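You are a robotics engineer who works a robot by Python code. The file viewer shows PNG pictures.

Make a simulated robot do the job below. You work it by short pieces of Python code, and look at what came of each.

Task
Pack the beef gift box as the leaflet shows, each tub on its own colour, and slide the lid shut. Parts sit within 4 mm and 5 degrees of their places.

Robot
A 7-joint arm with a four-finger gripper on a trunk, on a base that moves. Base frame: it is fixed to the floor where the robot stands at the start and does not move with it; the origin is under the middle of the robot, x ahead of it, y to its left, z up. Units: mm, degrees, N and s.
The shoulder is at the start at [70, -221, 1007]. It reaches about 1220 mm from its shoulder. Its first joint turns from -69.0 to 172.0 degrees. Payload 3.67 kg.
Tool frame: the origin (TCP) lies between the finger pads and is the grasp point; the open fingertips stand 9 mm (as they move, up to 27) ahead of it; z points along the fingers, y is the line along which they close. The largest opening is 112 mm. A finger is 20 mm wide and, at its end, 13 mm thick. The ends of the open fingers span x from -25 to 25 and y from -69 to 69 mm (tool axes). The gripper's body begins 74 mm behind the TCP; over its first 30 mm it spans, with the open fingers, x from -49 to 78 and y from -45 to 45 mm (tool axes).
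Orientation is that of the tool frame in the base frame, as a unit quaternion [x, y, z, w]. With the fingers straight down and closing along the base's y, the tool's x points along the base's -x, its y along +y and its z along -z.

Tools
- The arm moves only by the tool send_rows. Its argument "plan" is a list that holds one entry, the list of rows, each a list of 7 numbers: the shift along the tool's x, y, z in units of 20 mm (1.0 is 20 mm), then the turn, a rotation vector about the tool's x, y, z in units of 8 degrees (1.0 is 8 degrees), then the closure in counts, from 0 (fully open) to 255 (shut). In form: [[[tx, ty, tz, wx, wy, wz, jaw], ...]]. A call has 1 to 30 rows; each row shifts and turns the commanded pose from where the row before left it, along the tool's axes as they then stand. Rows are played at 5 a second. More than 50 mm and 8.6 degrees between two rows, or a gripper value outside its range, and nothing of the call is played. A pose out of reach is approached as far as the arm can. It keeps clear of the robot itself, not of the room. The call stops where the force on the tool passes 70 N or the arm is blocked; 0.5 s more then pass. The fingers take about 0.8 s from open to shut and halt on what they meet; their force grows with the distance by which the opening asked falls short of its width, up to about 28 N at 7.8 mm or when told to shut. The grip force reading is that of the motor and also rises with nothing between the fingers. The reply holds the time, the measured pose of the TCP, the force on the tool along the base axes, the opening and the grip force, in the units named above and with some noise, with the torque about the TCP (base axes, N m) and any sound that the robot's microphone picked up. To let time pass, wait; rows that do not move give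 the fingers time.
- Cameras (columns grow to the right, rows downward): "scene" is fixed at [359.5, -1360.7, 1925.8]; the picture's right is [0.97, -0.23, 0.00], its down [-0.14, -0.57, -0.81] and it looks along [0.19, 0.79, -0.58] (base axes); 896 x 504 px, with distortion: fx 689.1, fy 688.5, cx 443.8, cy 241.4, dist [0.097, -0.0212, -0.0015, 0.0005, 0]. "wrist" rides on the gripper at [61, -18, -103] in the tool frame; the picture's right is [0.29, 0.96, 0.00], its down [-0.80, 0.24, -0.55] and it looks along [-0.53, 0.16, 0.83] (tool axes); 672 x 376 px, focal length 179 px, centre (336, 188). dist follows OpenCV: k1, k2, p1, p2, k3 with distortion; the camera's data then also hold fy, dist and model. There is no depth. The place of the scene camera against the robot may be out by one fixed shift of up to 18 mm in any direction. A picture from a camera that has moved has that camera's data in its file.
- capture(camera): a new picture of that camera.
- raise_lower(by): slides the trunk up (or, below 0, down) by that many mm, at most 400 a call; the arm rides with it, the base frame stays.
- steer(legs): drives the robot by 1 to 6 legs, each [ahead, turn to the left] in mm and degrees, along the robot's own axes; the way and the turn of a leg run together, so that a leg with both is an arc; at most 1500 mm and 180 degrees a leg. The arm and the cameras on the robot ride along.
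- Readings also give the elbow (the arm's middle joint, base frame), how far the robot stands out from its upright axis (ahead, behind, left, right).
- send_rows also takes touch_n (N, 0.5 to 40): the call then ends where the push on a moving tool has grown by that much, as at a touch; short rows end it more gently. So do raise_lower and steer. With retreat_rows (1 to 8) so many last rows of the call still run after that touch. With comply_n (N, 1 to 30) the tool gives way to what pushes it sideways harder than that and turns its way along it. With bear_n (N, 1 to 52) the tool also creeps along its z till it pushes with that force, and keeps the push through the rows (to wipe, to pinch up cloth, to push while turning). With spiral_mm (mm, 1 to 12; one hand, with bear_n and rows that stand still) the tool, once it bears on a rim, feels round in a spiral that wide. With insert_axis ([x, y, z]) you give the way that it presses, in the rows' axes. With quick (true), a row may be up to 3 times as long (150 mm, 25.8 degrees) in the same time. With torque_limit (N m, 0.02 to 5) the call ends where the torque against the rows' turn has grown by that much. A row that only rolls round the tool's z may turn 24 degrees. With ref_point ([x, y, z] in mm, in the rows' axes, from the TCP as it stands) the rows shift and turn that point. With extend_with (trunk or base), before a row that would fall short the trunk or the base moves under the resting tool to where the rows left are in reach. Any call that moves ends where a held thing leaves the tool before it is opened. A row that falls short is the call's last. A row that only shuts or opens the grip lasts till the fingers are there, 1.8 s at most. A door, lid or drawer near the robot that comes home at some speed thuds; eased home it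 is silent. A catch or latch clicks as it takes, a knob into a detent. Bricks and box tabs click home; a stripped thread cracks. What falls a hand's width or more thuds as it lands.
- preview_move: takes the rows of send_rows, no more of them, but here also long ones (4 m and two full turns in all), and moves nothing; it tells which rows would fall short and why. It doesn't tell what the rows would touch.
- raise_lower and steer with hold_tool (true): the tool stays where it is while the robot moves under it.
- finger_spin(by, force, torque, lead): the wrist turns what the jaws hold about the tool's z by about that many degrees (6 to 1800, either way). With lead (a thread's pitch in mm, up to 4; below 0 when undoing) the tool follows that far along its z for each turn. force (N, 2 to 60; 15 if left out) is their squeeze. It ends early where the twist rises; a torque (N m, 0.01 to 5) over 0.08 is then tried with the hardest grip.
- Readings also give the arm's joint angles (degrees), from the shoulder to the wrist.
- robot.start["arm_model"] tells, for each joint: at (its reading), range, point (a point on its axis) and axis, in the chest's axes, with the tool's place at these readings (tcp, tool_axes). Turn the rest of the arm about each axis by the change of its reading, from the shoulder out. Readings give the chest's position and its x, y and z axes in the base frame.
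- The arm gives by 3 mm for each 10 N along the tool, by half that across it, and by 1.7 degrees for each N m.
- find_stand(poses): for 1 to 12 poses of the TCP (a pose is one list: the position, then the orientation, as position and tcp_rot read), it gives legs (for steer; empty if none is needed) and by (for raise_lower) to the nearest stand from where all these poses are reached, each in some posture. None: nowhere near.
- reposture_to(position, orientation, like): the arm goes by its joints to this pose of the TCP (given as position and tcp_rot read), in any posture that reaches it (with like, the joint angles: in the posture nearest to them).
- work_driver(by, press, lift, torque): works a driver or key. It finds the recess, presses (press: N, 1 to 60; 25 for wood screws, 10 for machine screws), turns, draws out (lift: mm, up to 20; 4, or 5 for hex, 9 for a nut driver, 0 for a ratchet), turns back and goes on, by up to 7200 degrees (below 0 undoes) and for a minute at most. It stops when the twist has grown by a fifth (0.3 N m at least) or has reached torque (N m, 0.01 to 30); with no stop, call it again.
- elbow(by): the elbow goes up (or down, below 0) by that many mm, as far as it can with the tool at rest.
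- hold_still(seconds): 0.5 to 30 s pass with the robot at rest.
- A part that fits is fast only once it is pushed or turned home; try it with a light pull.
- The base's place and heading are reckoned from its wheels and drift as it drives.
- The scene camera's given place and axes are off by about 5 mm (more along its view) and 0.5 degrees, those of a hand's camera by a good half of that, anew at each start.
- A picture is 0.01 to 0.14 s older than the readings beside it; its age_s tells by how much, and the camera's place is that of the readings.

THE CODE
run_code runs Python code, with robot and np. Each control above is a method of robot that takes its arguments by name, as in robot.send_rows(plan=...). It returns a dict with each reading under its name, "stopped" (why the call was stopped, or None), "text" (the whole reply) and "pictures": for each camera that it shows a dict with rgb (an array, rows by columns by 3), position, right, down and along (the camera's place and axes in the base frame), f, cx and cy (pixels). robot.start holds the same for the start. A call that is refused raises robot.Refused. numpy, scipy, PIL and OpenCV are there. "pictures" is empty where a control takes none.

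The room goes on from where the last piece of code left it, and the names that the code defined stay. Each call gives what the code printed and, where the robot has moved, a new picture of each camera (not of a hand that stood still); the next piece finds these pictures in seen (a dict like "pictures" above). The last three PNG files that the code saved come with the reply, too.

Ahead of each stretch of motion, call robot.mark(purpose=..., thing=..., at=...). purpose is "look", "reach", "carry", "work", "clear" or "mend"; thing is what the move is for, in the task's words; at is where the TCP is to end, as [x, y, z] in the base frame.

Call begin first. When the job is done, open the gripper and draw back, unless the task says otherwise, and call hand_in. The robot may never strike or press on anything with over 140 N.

Request:
begin()

```text
The code runs in /workdir/runs/start0.
time_s: 0.0
position: [412.2, 484.4, 1108.9]
tcp_rot: [-0.001, 1.0, 0.0, 0.0]
force: [-0.2, 0.1, 0.4]
wrist_torque: [0.01, -0.01, 0.01]
width: 111.8
finger_force: 0.1
joint angles: [118.7, -23.3, 104.4, 72.8, 114.6, 99.4, -78.5]
elbow: [468.6, 18.2, 1237.8]
trunk travel left (down, up): [-455.0, 385.0]
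robot x, y, heading: [1.7, 4.6, -0.3]
stands out: [564.0, 280.0, 563.0, 309.0]
chest position: [0.1, 0.5, 1006.9]
chest axes: [[1.0, 0.0, -0.0002], [0.0, 1.0, -0.0001], [0.0002, 0.0001, 1.0]]
at 0 s; pictures: scene, wrist
```

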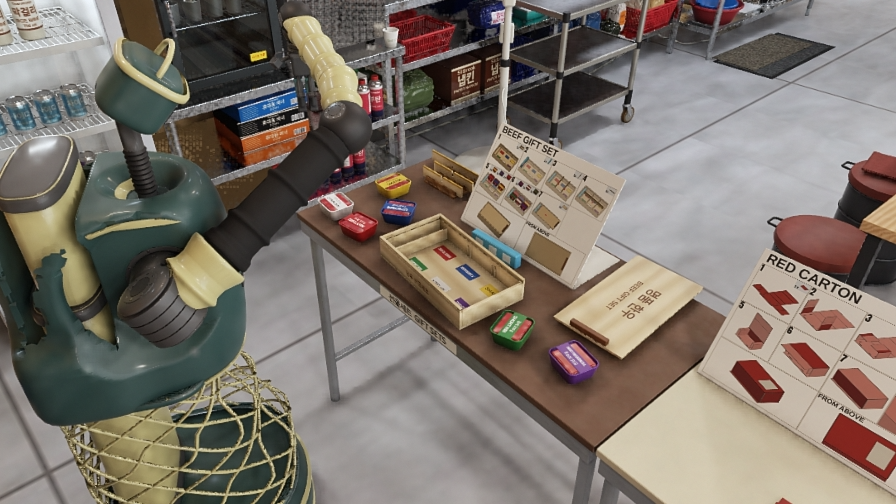

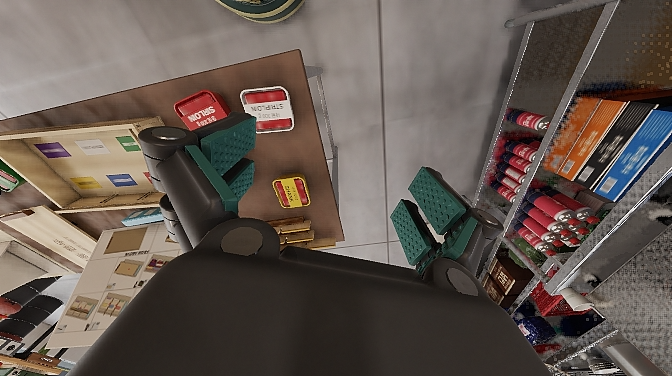

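```python
from PIL import Image
import cv2
print(robot.start.keys())
for k,v in robot.start.items():
    if k not in('pictures','text'): print(k,v)
for c,p in robot.start['pictures'].items():
    print(c,{k:(v if k!='rgb' else v.shape) for k,v in p.items()})
S=robot.start['pictures']['scene']; W=robot.start['pictures']['wrist']
def crop(p,x0,y0,x1,y1,s,name):
    im=Image.fromarray(p['rgb'][y0:y1,x0:x1]).resize(((x1-x0)*s,(y1-y0)*s),Image.LANCZOS); im.save(name)
crop(S,450,110,640,300,6,'a.png')
crop(S,300,140,550,350,5,'b.png')
crop(S,470,240,730,400,5,'c.png')
```

```text
dict_keys(['stopped', 'text', 'time_s', 'position', 'tcp_rot', 'force', 'wrist_torque', 'width', 'finger_force', 'joint angles', 'elbow', 'trunk travel left (down, up)', 'robot x, y, heading', 'stands out', 'chest position', 'chest axes', 'pictures', 'arm_model'])
stopped None
time_s 0.0
position [412.2, 484.4, 1108.9]
tcp_rot [-0.001, 1.0, 0.0, 0.0]
force [-0.2, 0.1, 0.4]
wrist_torque [0.01, -0.01, 0.01]
width 111.8
finger_force 0.1
joint angles [118.7, -23.3, 104.4, 72.8, 114.6, 99.4, -78.5]
elbow [468.6, 18.2, 1237.8]
trunk travel left (down, up) [-455.0, 385.0]
robot x, y, heading [1.7, 4.6, -0.3]
stands out [564.0, 280.0, 563.0, 309.0]
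chest position [0.1, 0.5, 1006.9]
chest axes [[1.0, 0.0, -0.0002], [0.0, 1.0, -0.0001], [0.0002, 0.0001, 1.0]]
arm_model {'at': [118.65, -23.29, 104.4, 72.78, 114.6, 99.4, -78.51], 'range': [[-66.0, 170.0], [-23.0, 147.0], [-147.0, 147.0], [2.0, 144.0], [-164.0, 164.0], [-115.0, 115.0], [-172.0, 172.0]], 'point': [[69.8, -136.3, 0.1], [69.8, -221.6, 0.1], [195.6, -159.9, 68.8], [472.3, 16.5, 230.5], [475.2, 169.2, 270.6], [411.2, 484.8, 323.9], [411.2, 484.8, 268.9]], 'axis': [[0.0, -1.0, -0.0001], [0.4797, 0.0001, -0.8775], [0.806, 0.3953, 0.4406], [-0.3784, -0.2285, 0.897], [-0.1962, 0.9668, 0.1635], [-0.98, -0.1989, 0.0], [0.0, 0.0001, -1.0]], 'slides': [False, False, False, False, False, False, False], 'tcp': [411.2, 484.8, 102.4], 'tool_axes': [[-1.0, 0.0004, 0.0], [0.0004, 1.0, 0.0001], [0.0, 0.0001, -1.0]]}
scene {'position': array([  359.5, -1360.7,  1925.8]), 'right': array([ 0.9721, -0.2344,  0.    ]), 'down': array([-0.1364, -0.5655, -0.8134]), 'along': array([ 0.1906,  0.7907, -0.5818]), 'f': 689.1, 'cx': 443.8, 'cy': 241.4, 'fy': 688.5, 'dist': array([ 0.097 , -0.0212, -0.0015,  0.0005,  0.    ]), 'model': 'radial', 'age_s': 0.077, 'rgb': (504, 896, 3)}
wrist {'position': array([ 350.7,  465.3, 1213.3]), 'right': array([-0.2864,  0.9581,  0.    ]), 'down': array([0.7983, 0.2386, 0.5529]), 'along': array([ 0.5298,  0.1584, -0.8332]), 'f': 178.6, 'cx': 336.0, 'cy': 188.0, 'age_s': 0.078, 'rgb': (376, 672, 3)}
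at 0 s; pictures: a.png, b.png, c.png
```

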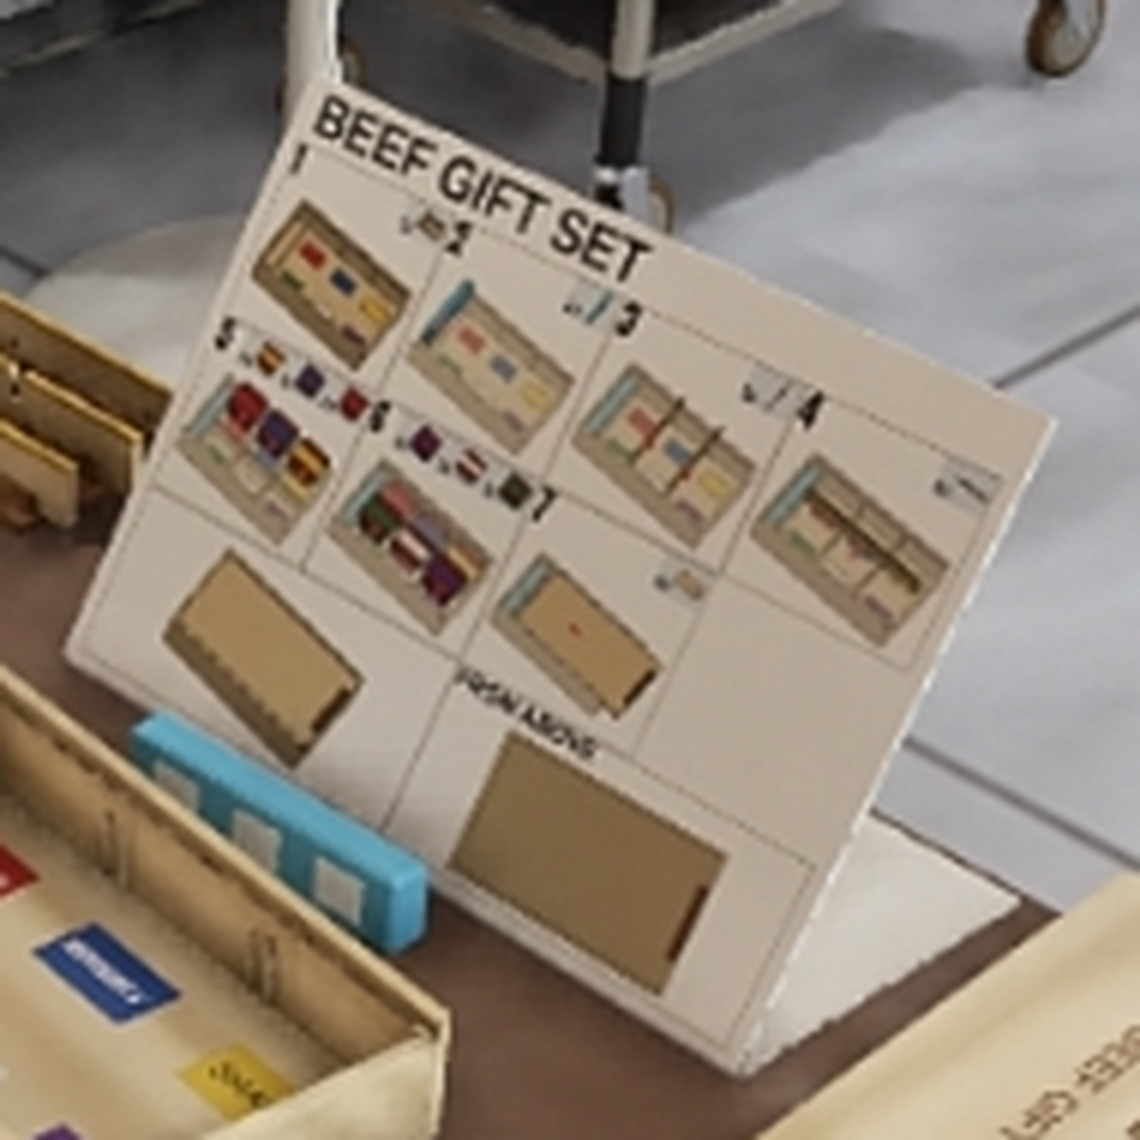

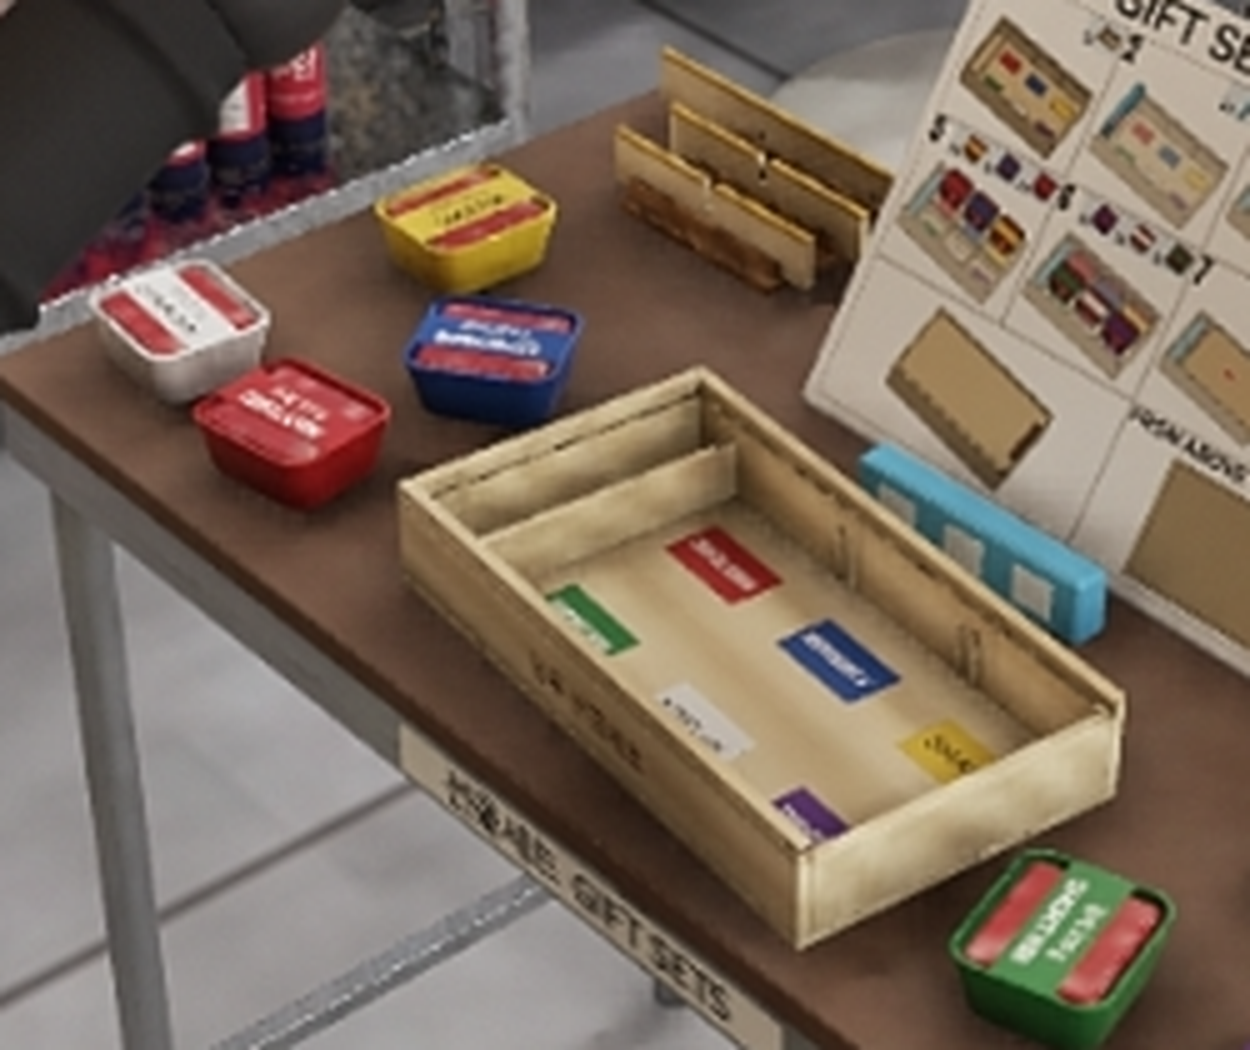

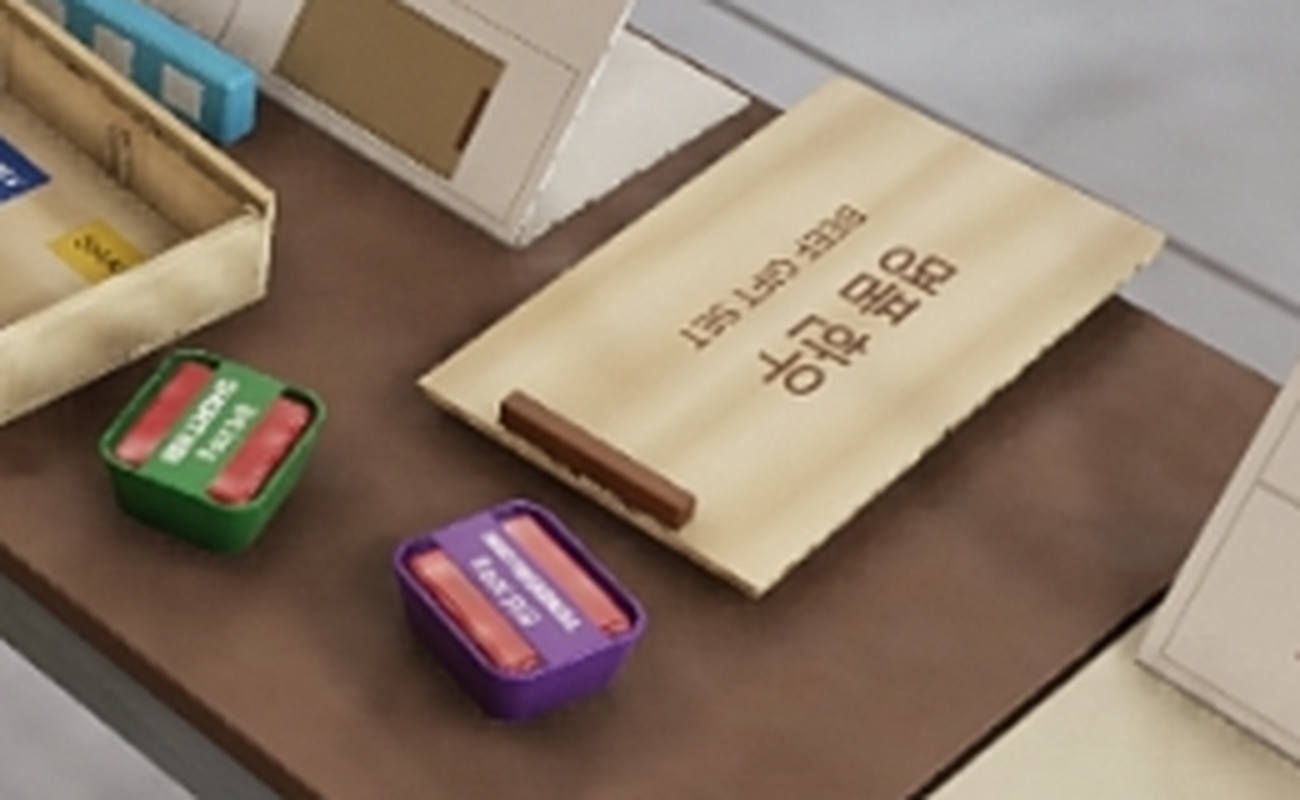

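```python
def avgcap(cam,n=8):
    ps=[robot.capture(camera=cam)['pictures'][cam] for i in range(n)]
    p=dict(ps[-1]); p['rgb']=np.clip(np.mean([q['rgb'].astype(float) for q in ps],0),0,255).round().astype(np.uint8); return p
r=robot.capture(camera='scene'); print(r['text'])
S0=avgcap('scene',10); W0=avgcap('wrist',10)
def crop(p,x0,y0,x1,y1,s,name,grid=0):
    im=cv2.resize(p['rgb'][y0:y1,x0:x1],None,fx=s,fy=s,interpolation=cv2.INTER_CUBIC)
    im=np.ascontiguousarray(im)
    if grid:
        for x in range((x0//grid+1)*grid,x1,grid):
            X=int((x-x0+.5)*s); cv2.line(im,(X,0),(X,8),(255,255,0),1); cv2.putText(im,str(x),(X-12,20),0,0.4,(255,255,0),1)
        for y in range((y0//grid+1)*grid,y1,grid):
            Y=int((y-y0+.5)*s); cv2.line(im,(0,Y),(8,Y),(255,255,0),1); cv2.putText(im,str(y),(10,Y+4),0,0.4,(255,255,0),1)
    Image.fromarray(im).save(name); return im
crop(S0,470,115,630,240,8,'a.png')
crop(S0,410,140,500,210,14,'b.png')
crop(W0,0,40,360,376,4,'c.png')
```

```text
taken
at 0 s; pictures: a.png, b.png, c.png
```

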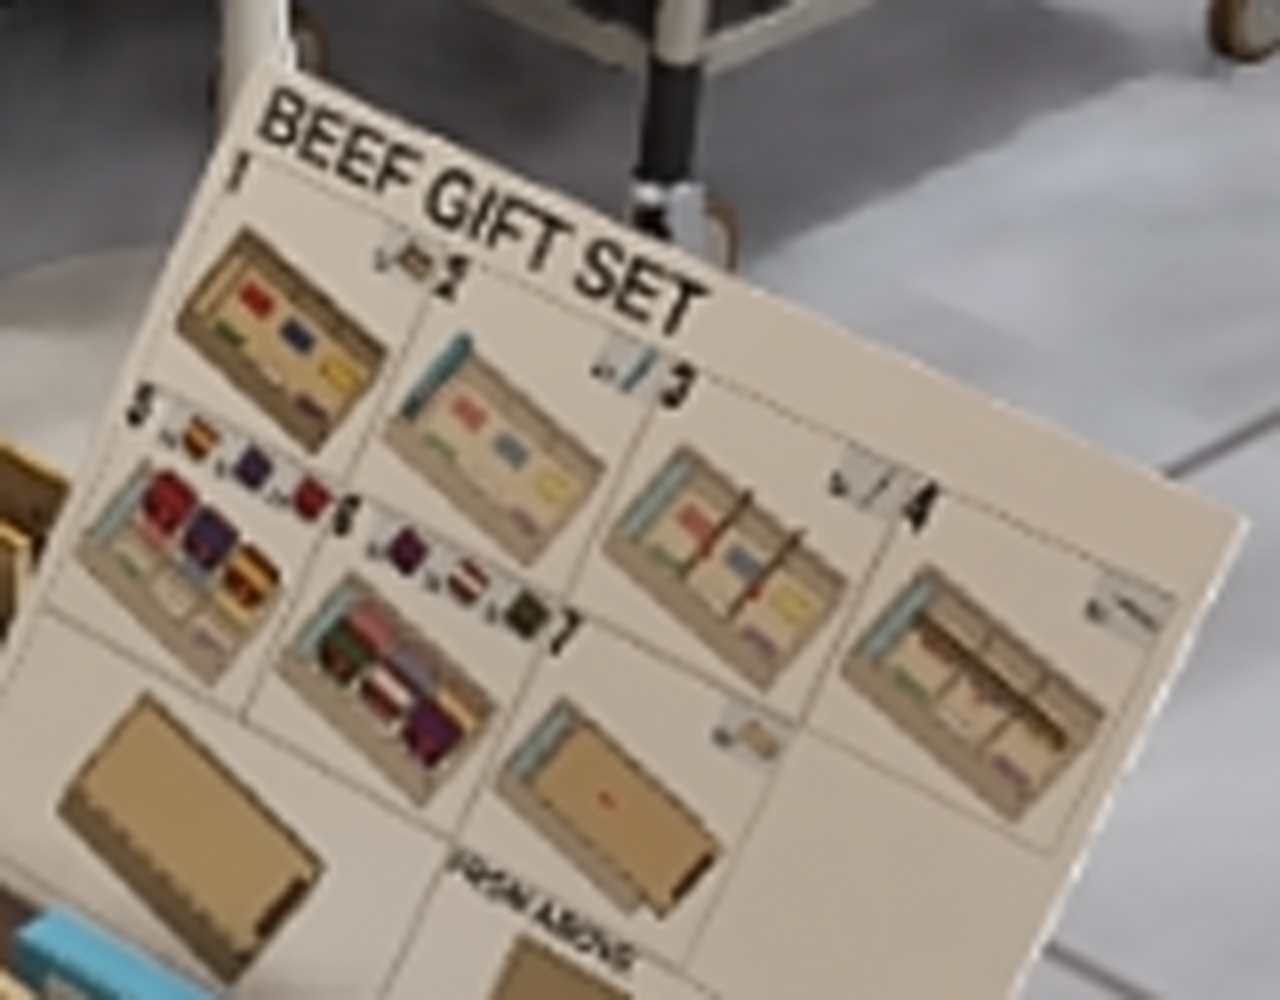

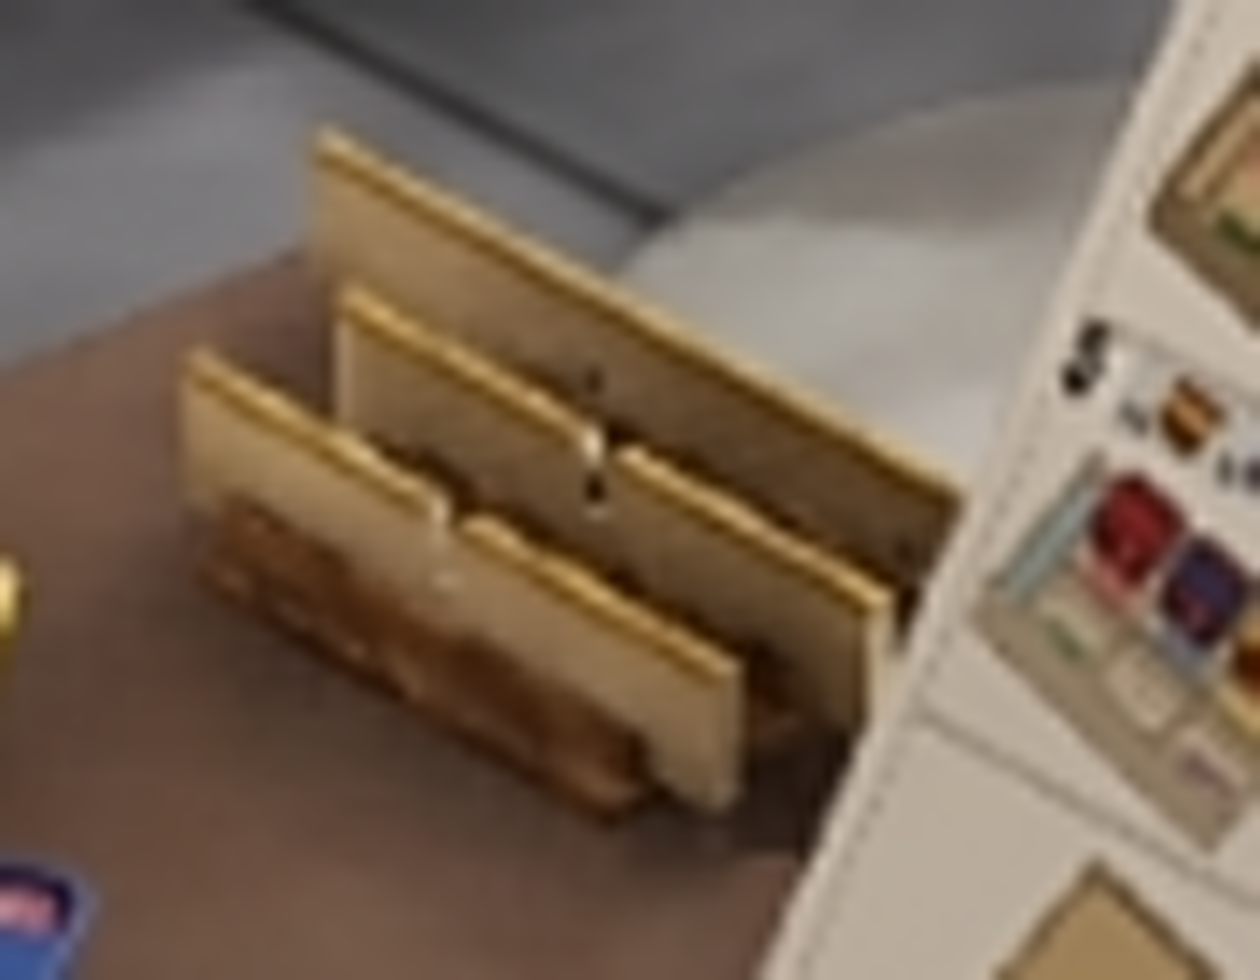

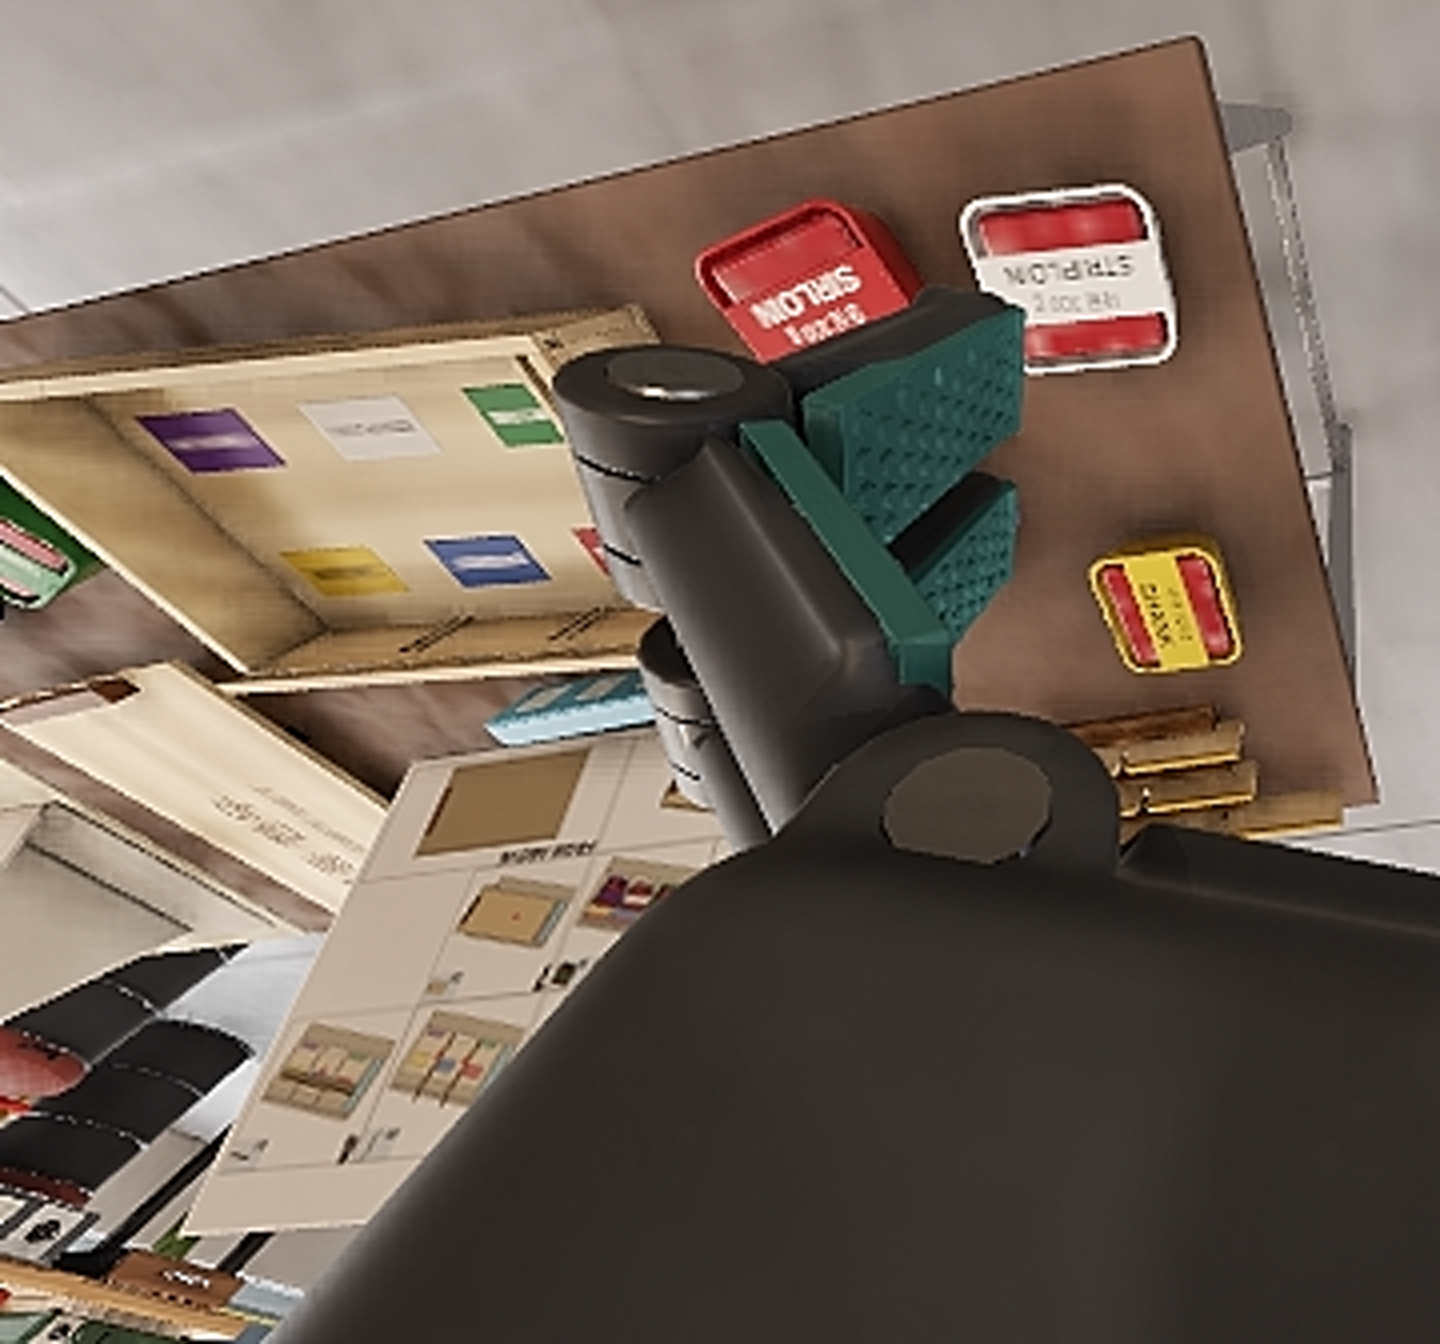

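```python
from scipy.spatial.transform import Rotation as Rot
from scipy.optimize import least_squares
np.set_printoptions(precision=1,suppress=True,linewidth=150)
def Kof(p): return np.array([[p['f'],0,p['cx']],[0,p.get('fy',p['f']),p['cy']],[0,0,1.]])
def Rof(p): return np.array([p['right'],p['down'],p['along']],float)
def ray(p,uv):
    uv=np.array(uv,float).reshape(-1,1,2)
    n=cv2.undistortPoints(uv,Kof(p),np.array(p.get('dist',np.zeros(5)),float)).reshape(-1,2)
    d=np.c_[n,np.ones(len(n))]@Rof(p); d/=np.linalg.norm(d,axis=1)[:,None]
    return d[0] if len(d)==1 else d
def proj(p,P):
    P=np.array(P,float).reshape(-1,3)
    c=(P-p['position'])@Rof(p).T
    uv,_=cv2.projectPoints(c,np.zeros(3),np.zeros(3),Kof(p),np.array(p.get('dist',np.zeros(5)),float))
    uv=uv.reshape(-1,2); return uv[0] if len(uv)==1 else uv
def onz(p,uv,z):
    d=ray(p,uv); o=np.array(p['position'])
    if d.ndim==1: return o+d*(z-o[2])/d[2]
    return o+d*((z-o[2])/d[:,2])[:,None]
def tri(obs):
    A=np.zeros((3,3));b=np.zeros(3)
    for p,uv in obs:
        d=ray(p,uv);M=np.eye(3)-np.outer(d,d);A+=M;b+=M@p['position']
    X=np.linalg.solve(A,b)
    return X,[np.round(proj(p,X)-uv,1) for p,uv in obs]
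crop(S0,370,200,535,340,8,'a.png',10)
crop(S0,285,145,480,250,7,'b.png',10)
crop(W0,140,40,360,260,6,'c.png',10)
```

```text
at 0 s; pictures: a.png, b.png, c.png
```

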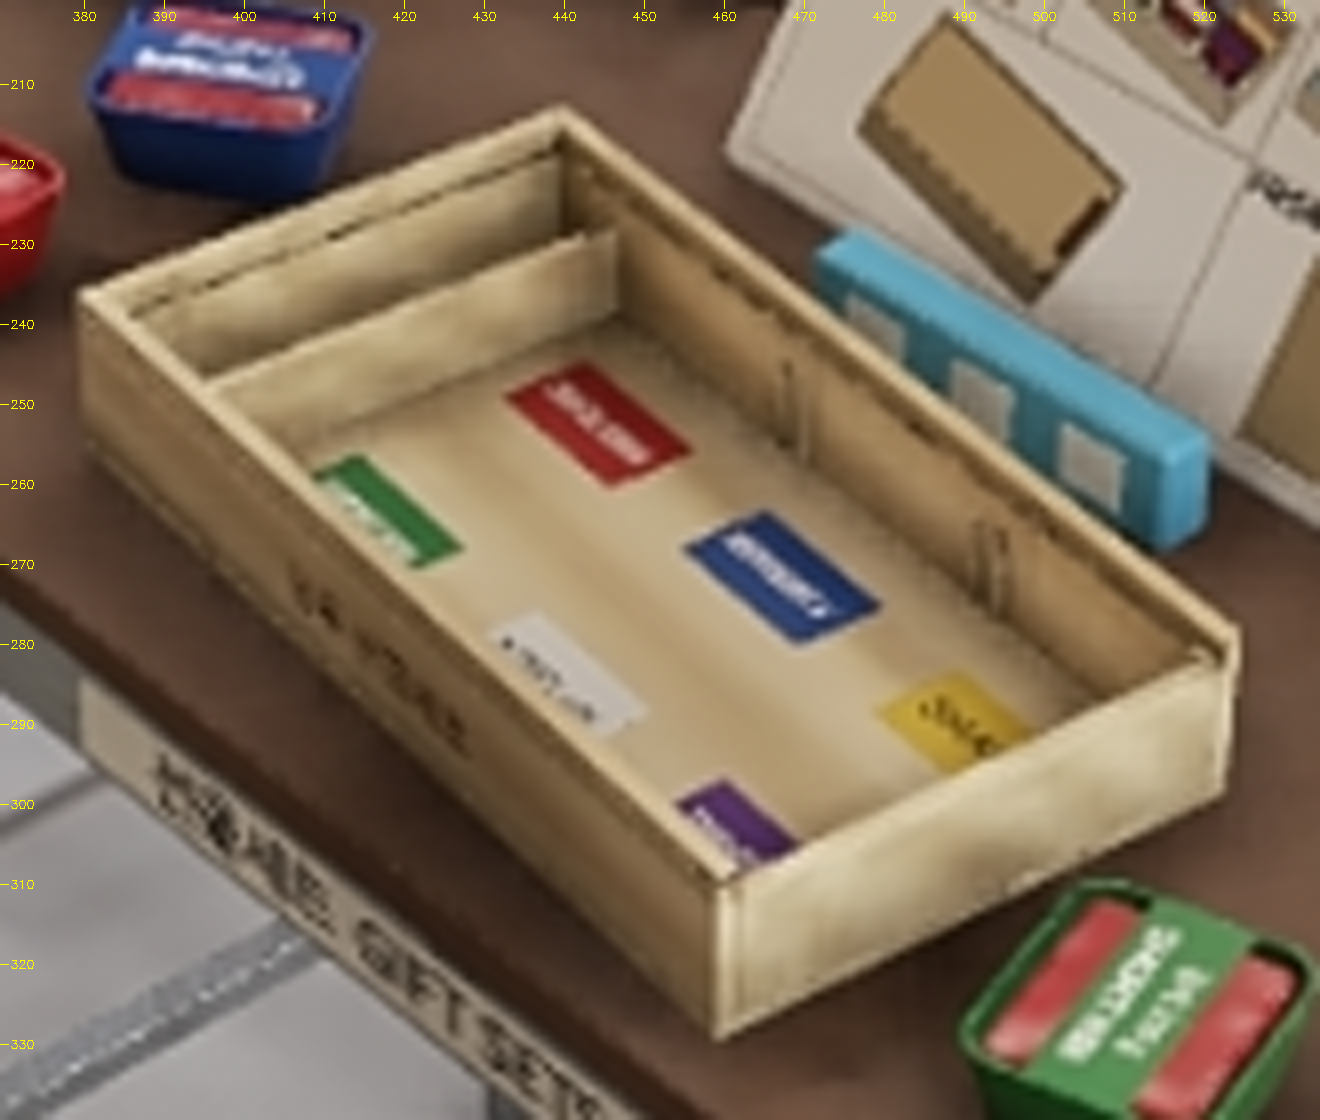

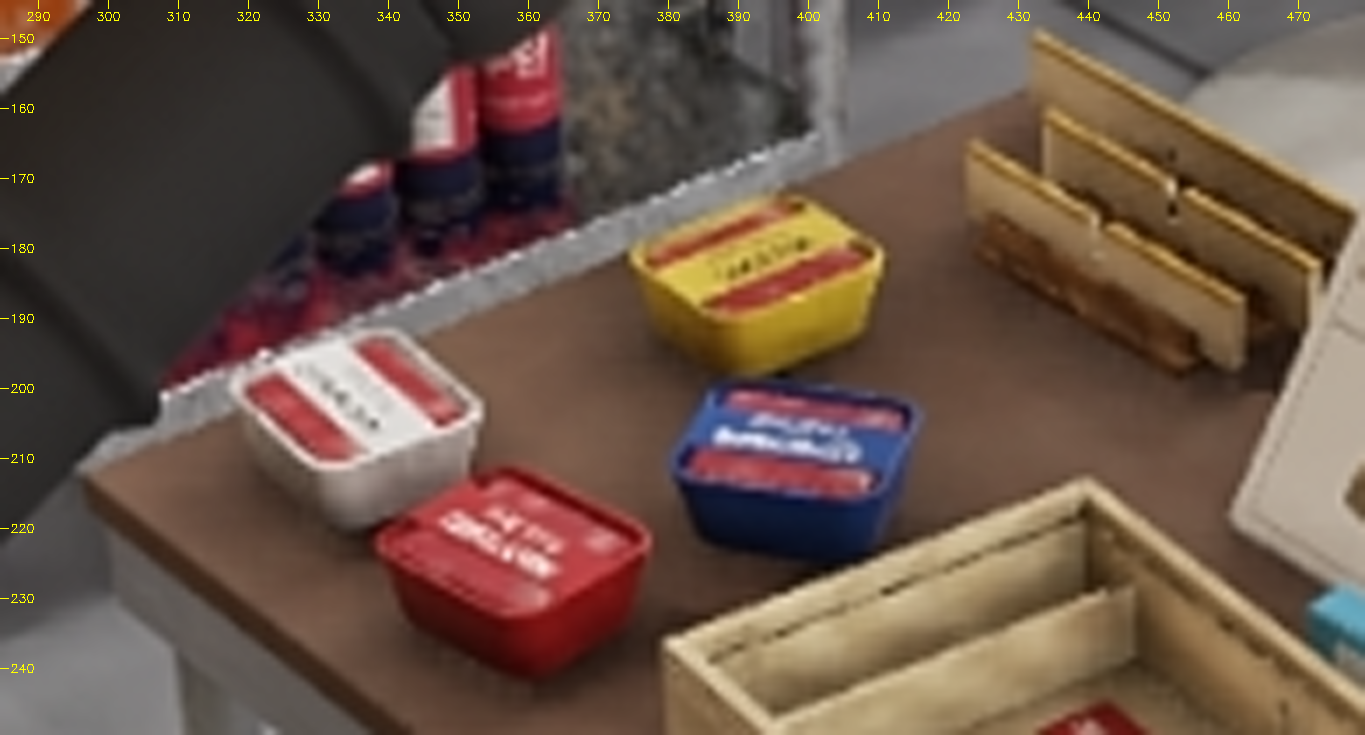

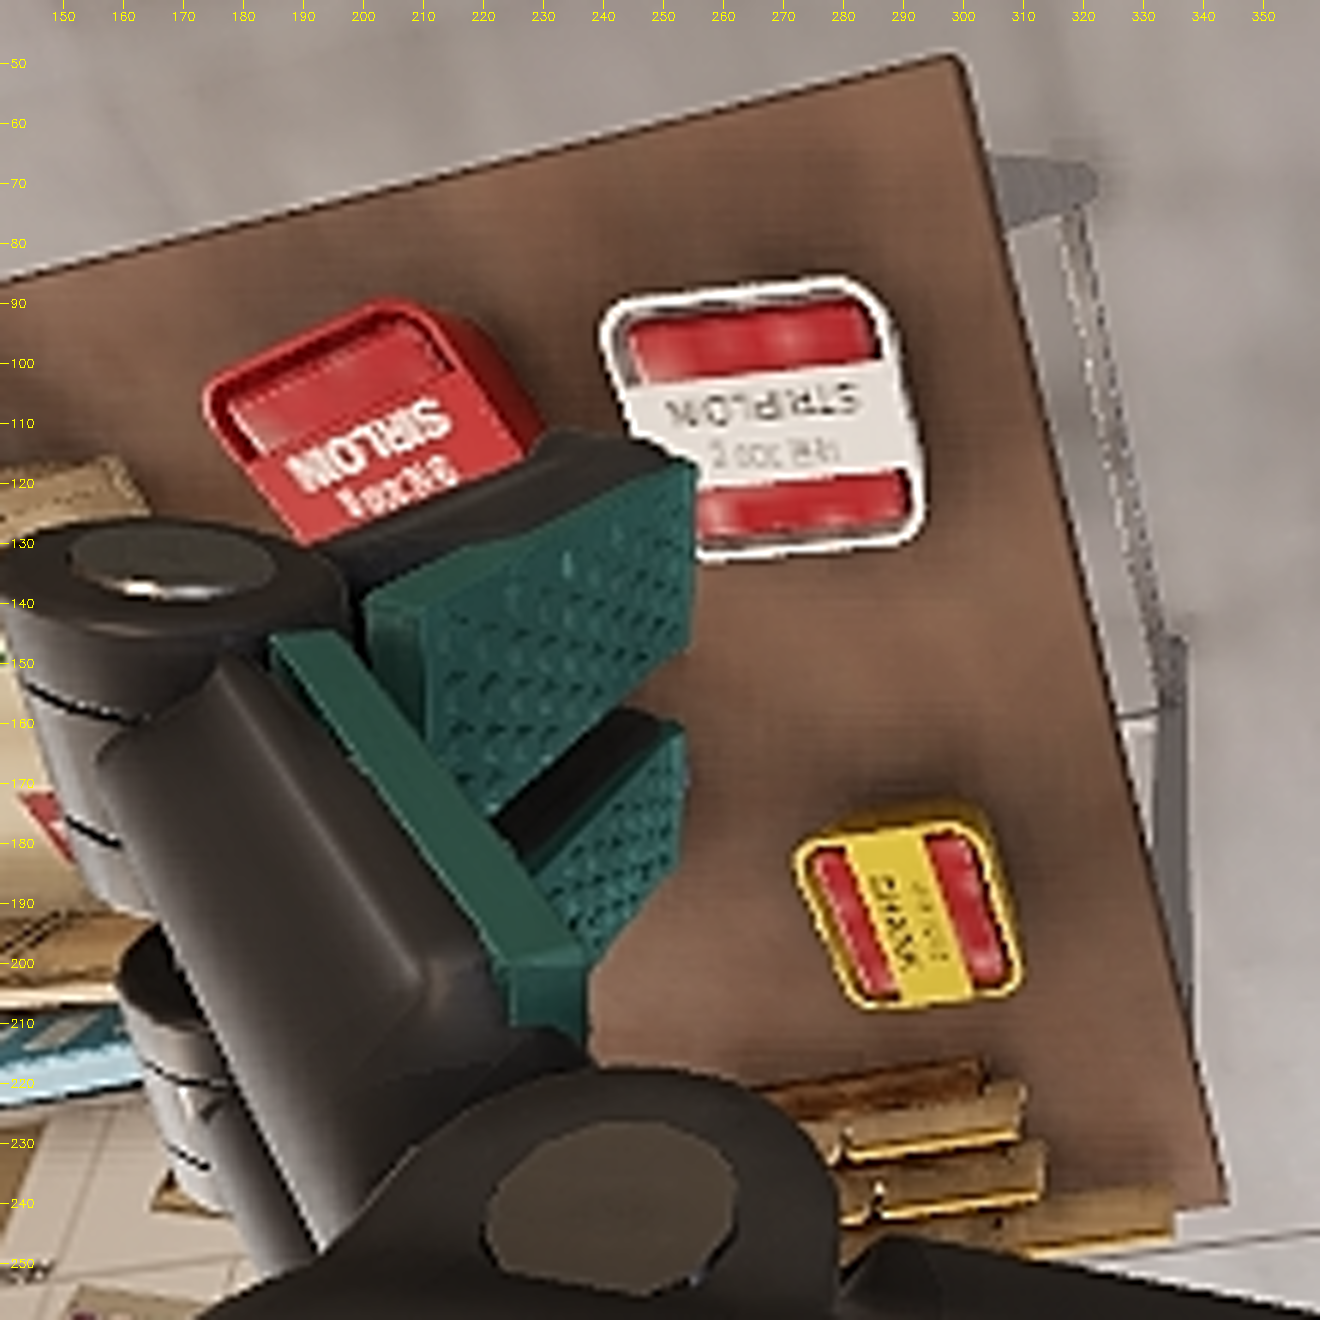

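```python
def c2(x0,y0,s): return lambda X,Y:(x0+(X+.5)/s-.5,y0+(Y+.5)/s-.5)
sa=c2(370,200,8); sb=c2(285,145,7); wc=c2(140,40,6); wb=c2(0,40,4)
pairs={'tablecorner':(sb(78,480),wc(957,52)),
'white':(sb(356,398),wc(765,420)),
'yellow':(sb(757,255),wc(908,915)),
'short1 end':(sb(973,143),wc(1020,1135)),
'short2 end':(sb(1050,110),wc(1042,1196)),
'long end':(sb(1038,33),wc(1172,1240)),
'blue label':(sa(782,577),wb(488,559)),
'yellow label':(sa(878,712),wb(372,546)),
'blue l c1':(sa(684,549),wb(517,535)),
'blue l c2':(sa(766,510),wb(551,581)),
'blue l c3':(sa(881,605),wb(464,586)),
'blue l c4':(sa(800,645),wb(425,538)),
'green c':(sa(463,548),wb(503,447)),
'white c':(sa(650,710),wb(345,459)),
'purple c':(sa(722,780),wb(286,467)),
'box NW top':(sa(80,293),wb(535,337)),
'ice corner':(sa(1200,430),wb(500,744)),
'leaflet bl':((572,290),wb(412,762)),
'leaflet tr':((626.5,179.5),wb(186,1233)),
}
for k,(a,b) in pairs.items():
    X,e=tri([(S0,a),(W0,b)]); print(k,X,e)
```

```text
tablecorner [337.4 393.5 811.8] [array([0.7, 0. ]), array([ 0.2, -1.3])]
white [449.4 360.2 855.3] [array([-0.8,  0.4]), array([-0.1,  1.3])]
yellow [628.4 432.1 854.6] [array([-1.3,  1.3]), array([-0. ,  2.2])]
short1 end [740.2 503.2 855.5] [array([-1. ,  1.5]), array([0.1, 2. ])]
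short2 end [780.2 523.1 855.7] [array([-1. ,  1.8]), array([0.2, 2.2])]
long end [791.4 594.3 857. ] [array([-0.8,  1.6]), array([0.2, 1.9])]
blue label [745.5  -2.2 814.6] [array([-1.7,  1.5]), array([-0. ,  2.2])]
yellow label [757.7 -73.3 812.6] [array([-1.7,  1.6]), array([-0. ,  2.2])]
blue l c1 [719.2  21.4 813.9] [array([-1.5,  1.3]), array([-0. ,  1.9])]
blue l c2 [750.7  33.5 815.5] [array([-1.3,  1.3]), array([-0. ,  1.7])]
blue l c3 [773.1 -24.2 815.1] [array([-1.5,  1.5]), array([-0.1,  2. ])]
blue l c4 [741.3 -37.1 813.6] [array([-2. ,  1.8]), array([-0. ,  2.6])]
green c [649.5  36.9 816.9] [array([-1.1,  0.8]), array([0.1, 1.5])]
white c [687.8 -57.9 815.6] [array([-1.5,  1.2]), array([0.1, 2. ])]
purple c [702.9 -94.5 815. ] [array([-1.1,  0.9]), array([0.1, 1.4])]
box NW top [541.3 130.5 873.4] [array([-1. ,  0.6]), array([0.2, 1.7])]
ice corner [885.   -5.9 851.3] [array([-1.6,  2. ]), array([-0.3,  2.3])]
leaflet bl [ 984.2 -131.8  811.2] [array([-1.3,  1.6]), array([-0.2,  1.6])]
leaflet tr [1121.1  -62.9 1068.7] [array([-1.3,  3.4]), array([-1.8,  4.3])]
at 0 s; pictures: none, as the robot has not moved
```

```python
def ortho(p,z,x0,x1,y0,y1,s,name=None,grid=50,org=(0,0),ang=0,pts=None):
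    # picture: up = +x', left = +y'  (frame rotated by ang about org)
    xs=np.arange(x1,x0,-1/s); ys=np.arange(y1,y0,-1/s)
    X,Y=np.meshgrid(xs,ys,indexing='ij')
    c,sn=np.cos(np.radians(ang)),np.sin(np.radians(ang))
    P=np.stack([org[0]+c*X-sn*Y,org[1]+sn*X+c*Y,np.full_like(X,z)],-1).reshape(-1,3)
    cc=(P-p['position'])@Rof(p).T
    n=cc[:,:2]/np.maximum(cc[:,2:],1e-3)
    if 'dist' in p:
        k1,k2,p1,p2,k3=p['dist']; r2=(n**2).sum(1); f=1+k1*r2+k2*r2**2+k3*r2**3
        n=np.c_[n[:,0]*f+2*p1*n[:,0]*n[:,1]+p2*(r2+2*n[:,0]**2),n[:,1]*f+p1*(r2+2*n[:,1]**2)+2*p2*n[:,0]*n[:,1]]
    u=(n[:,0]*p['f']+p['cx']).reshape(X.shape).astype(np.float32); v=(n[:,1]*p.get('fy',p['f'])+p['cy']).reshape(X.shape).astype(np.float32)
    im=cv2.remap(p['rgb'],u,v,cv2.INTER_CUBIC)
    if grid:
        ov=im.copy()
        for x in np.arange(np.ceil(x0/grid)*grid,x1,grid):
            r=int(round((x1-x)*s)); cv2.line(ov,(0,r),(im.shape[1],r),(0,255,255),1); cv2.putText(im,str(int(x)),(2,r-2),0,0.4,(255,255,0),1);cv2.putText(ov,str(int(x)),(2,r-2),0,0.4,(255,255,0),1)
        for y in np.arange(np.ceil(y0/grid)*grid,y1,grid):
            r=int(round((y1-y)*s)); cv2.line(ov,(r,0),(r,im.shape[0]),(0,255,255),1); cv2.putText(im,str(int(y)),(r+2,12),0,0.4,(255,255,0),1);cv2.putText(ov,str(int(y)),(r+2,12),0,0.4,(255,255,0),1)
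        im=cv2.addWeighted(im,0.75,ov,0.25,0)
    if name: Image.fromarray(im).save(name)
    return im
ortho(S0,810,300,1350,-650,700,1,'a.png');
ortho(S0,854,300,1350,-650,700,1,'b.png');
for k,uv,z in [('box top NW',sa(80,293),873),('box top NE',sa(565,104),873),('box top SE',sa(1241,630),873),('box top SW',sa(716,882),873),('box bot SW',sa(718,1040),810),('box bot SE',sa(1224,793),810),('box bot NW',sa(85,455),810)]:
    print(k,onz(S0,uv,z))
```

```text
box top NW [544.4 133.1 873. ]
box top NE [727. 207. 873.]
box top SE [ 859.9 -126.8  873. ]
box top SW [ 675.  -201.8  873. ]
box bot SW [ 676.7 -200.6  810. ]
box bot SE [ 858.1 -128.8  810. ]
box bot NW [541.8 128.1 810. ]
at 0 s; pictures: a.png, b.png
```

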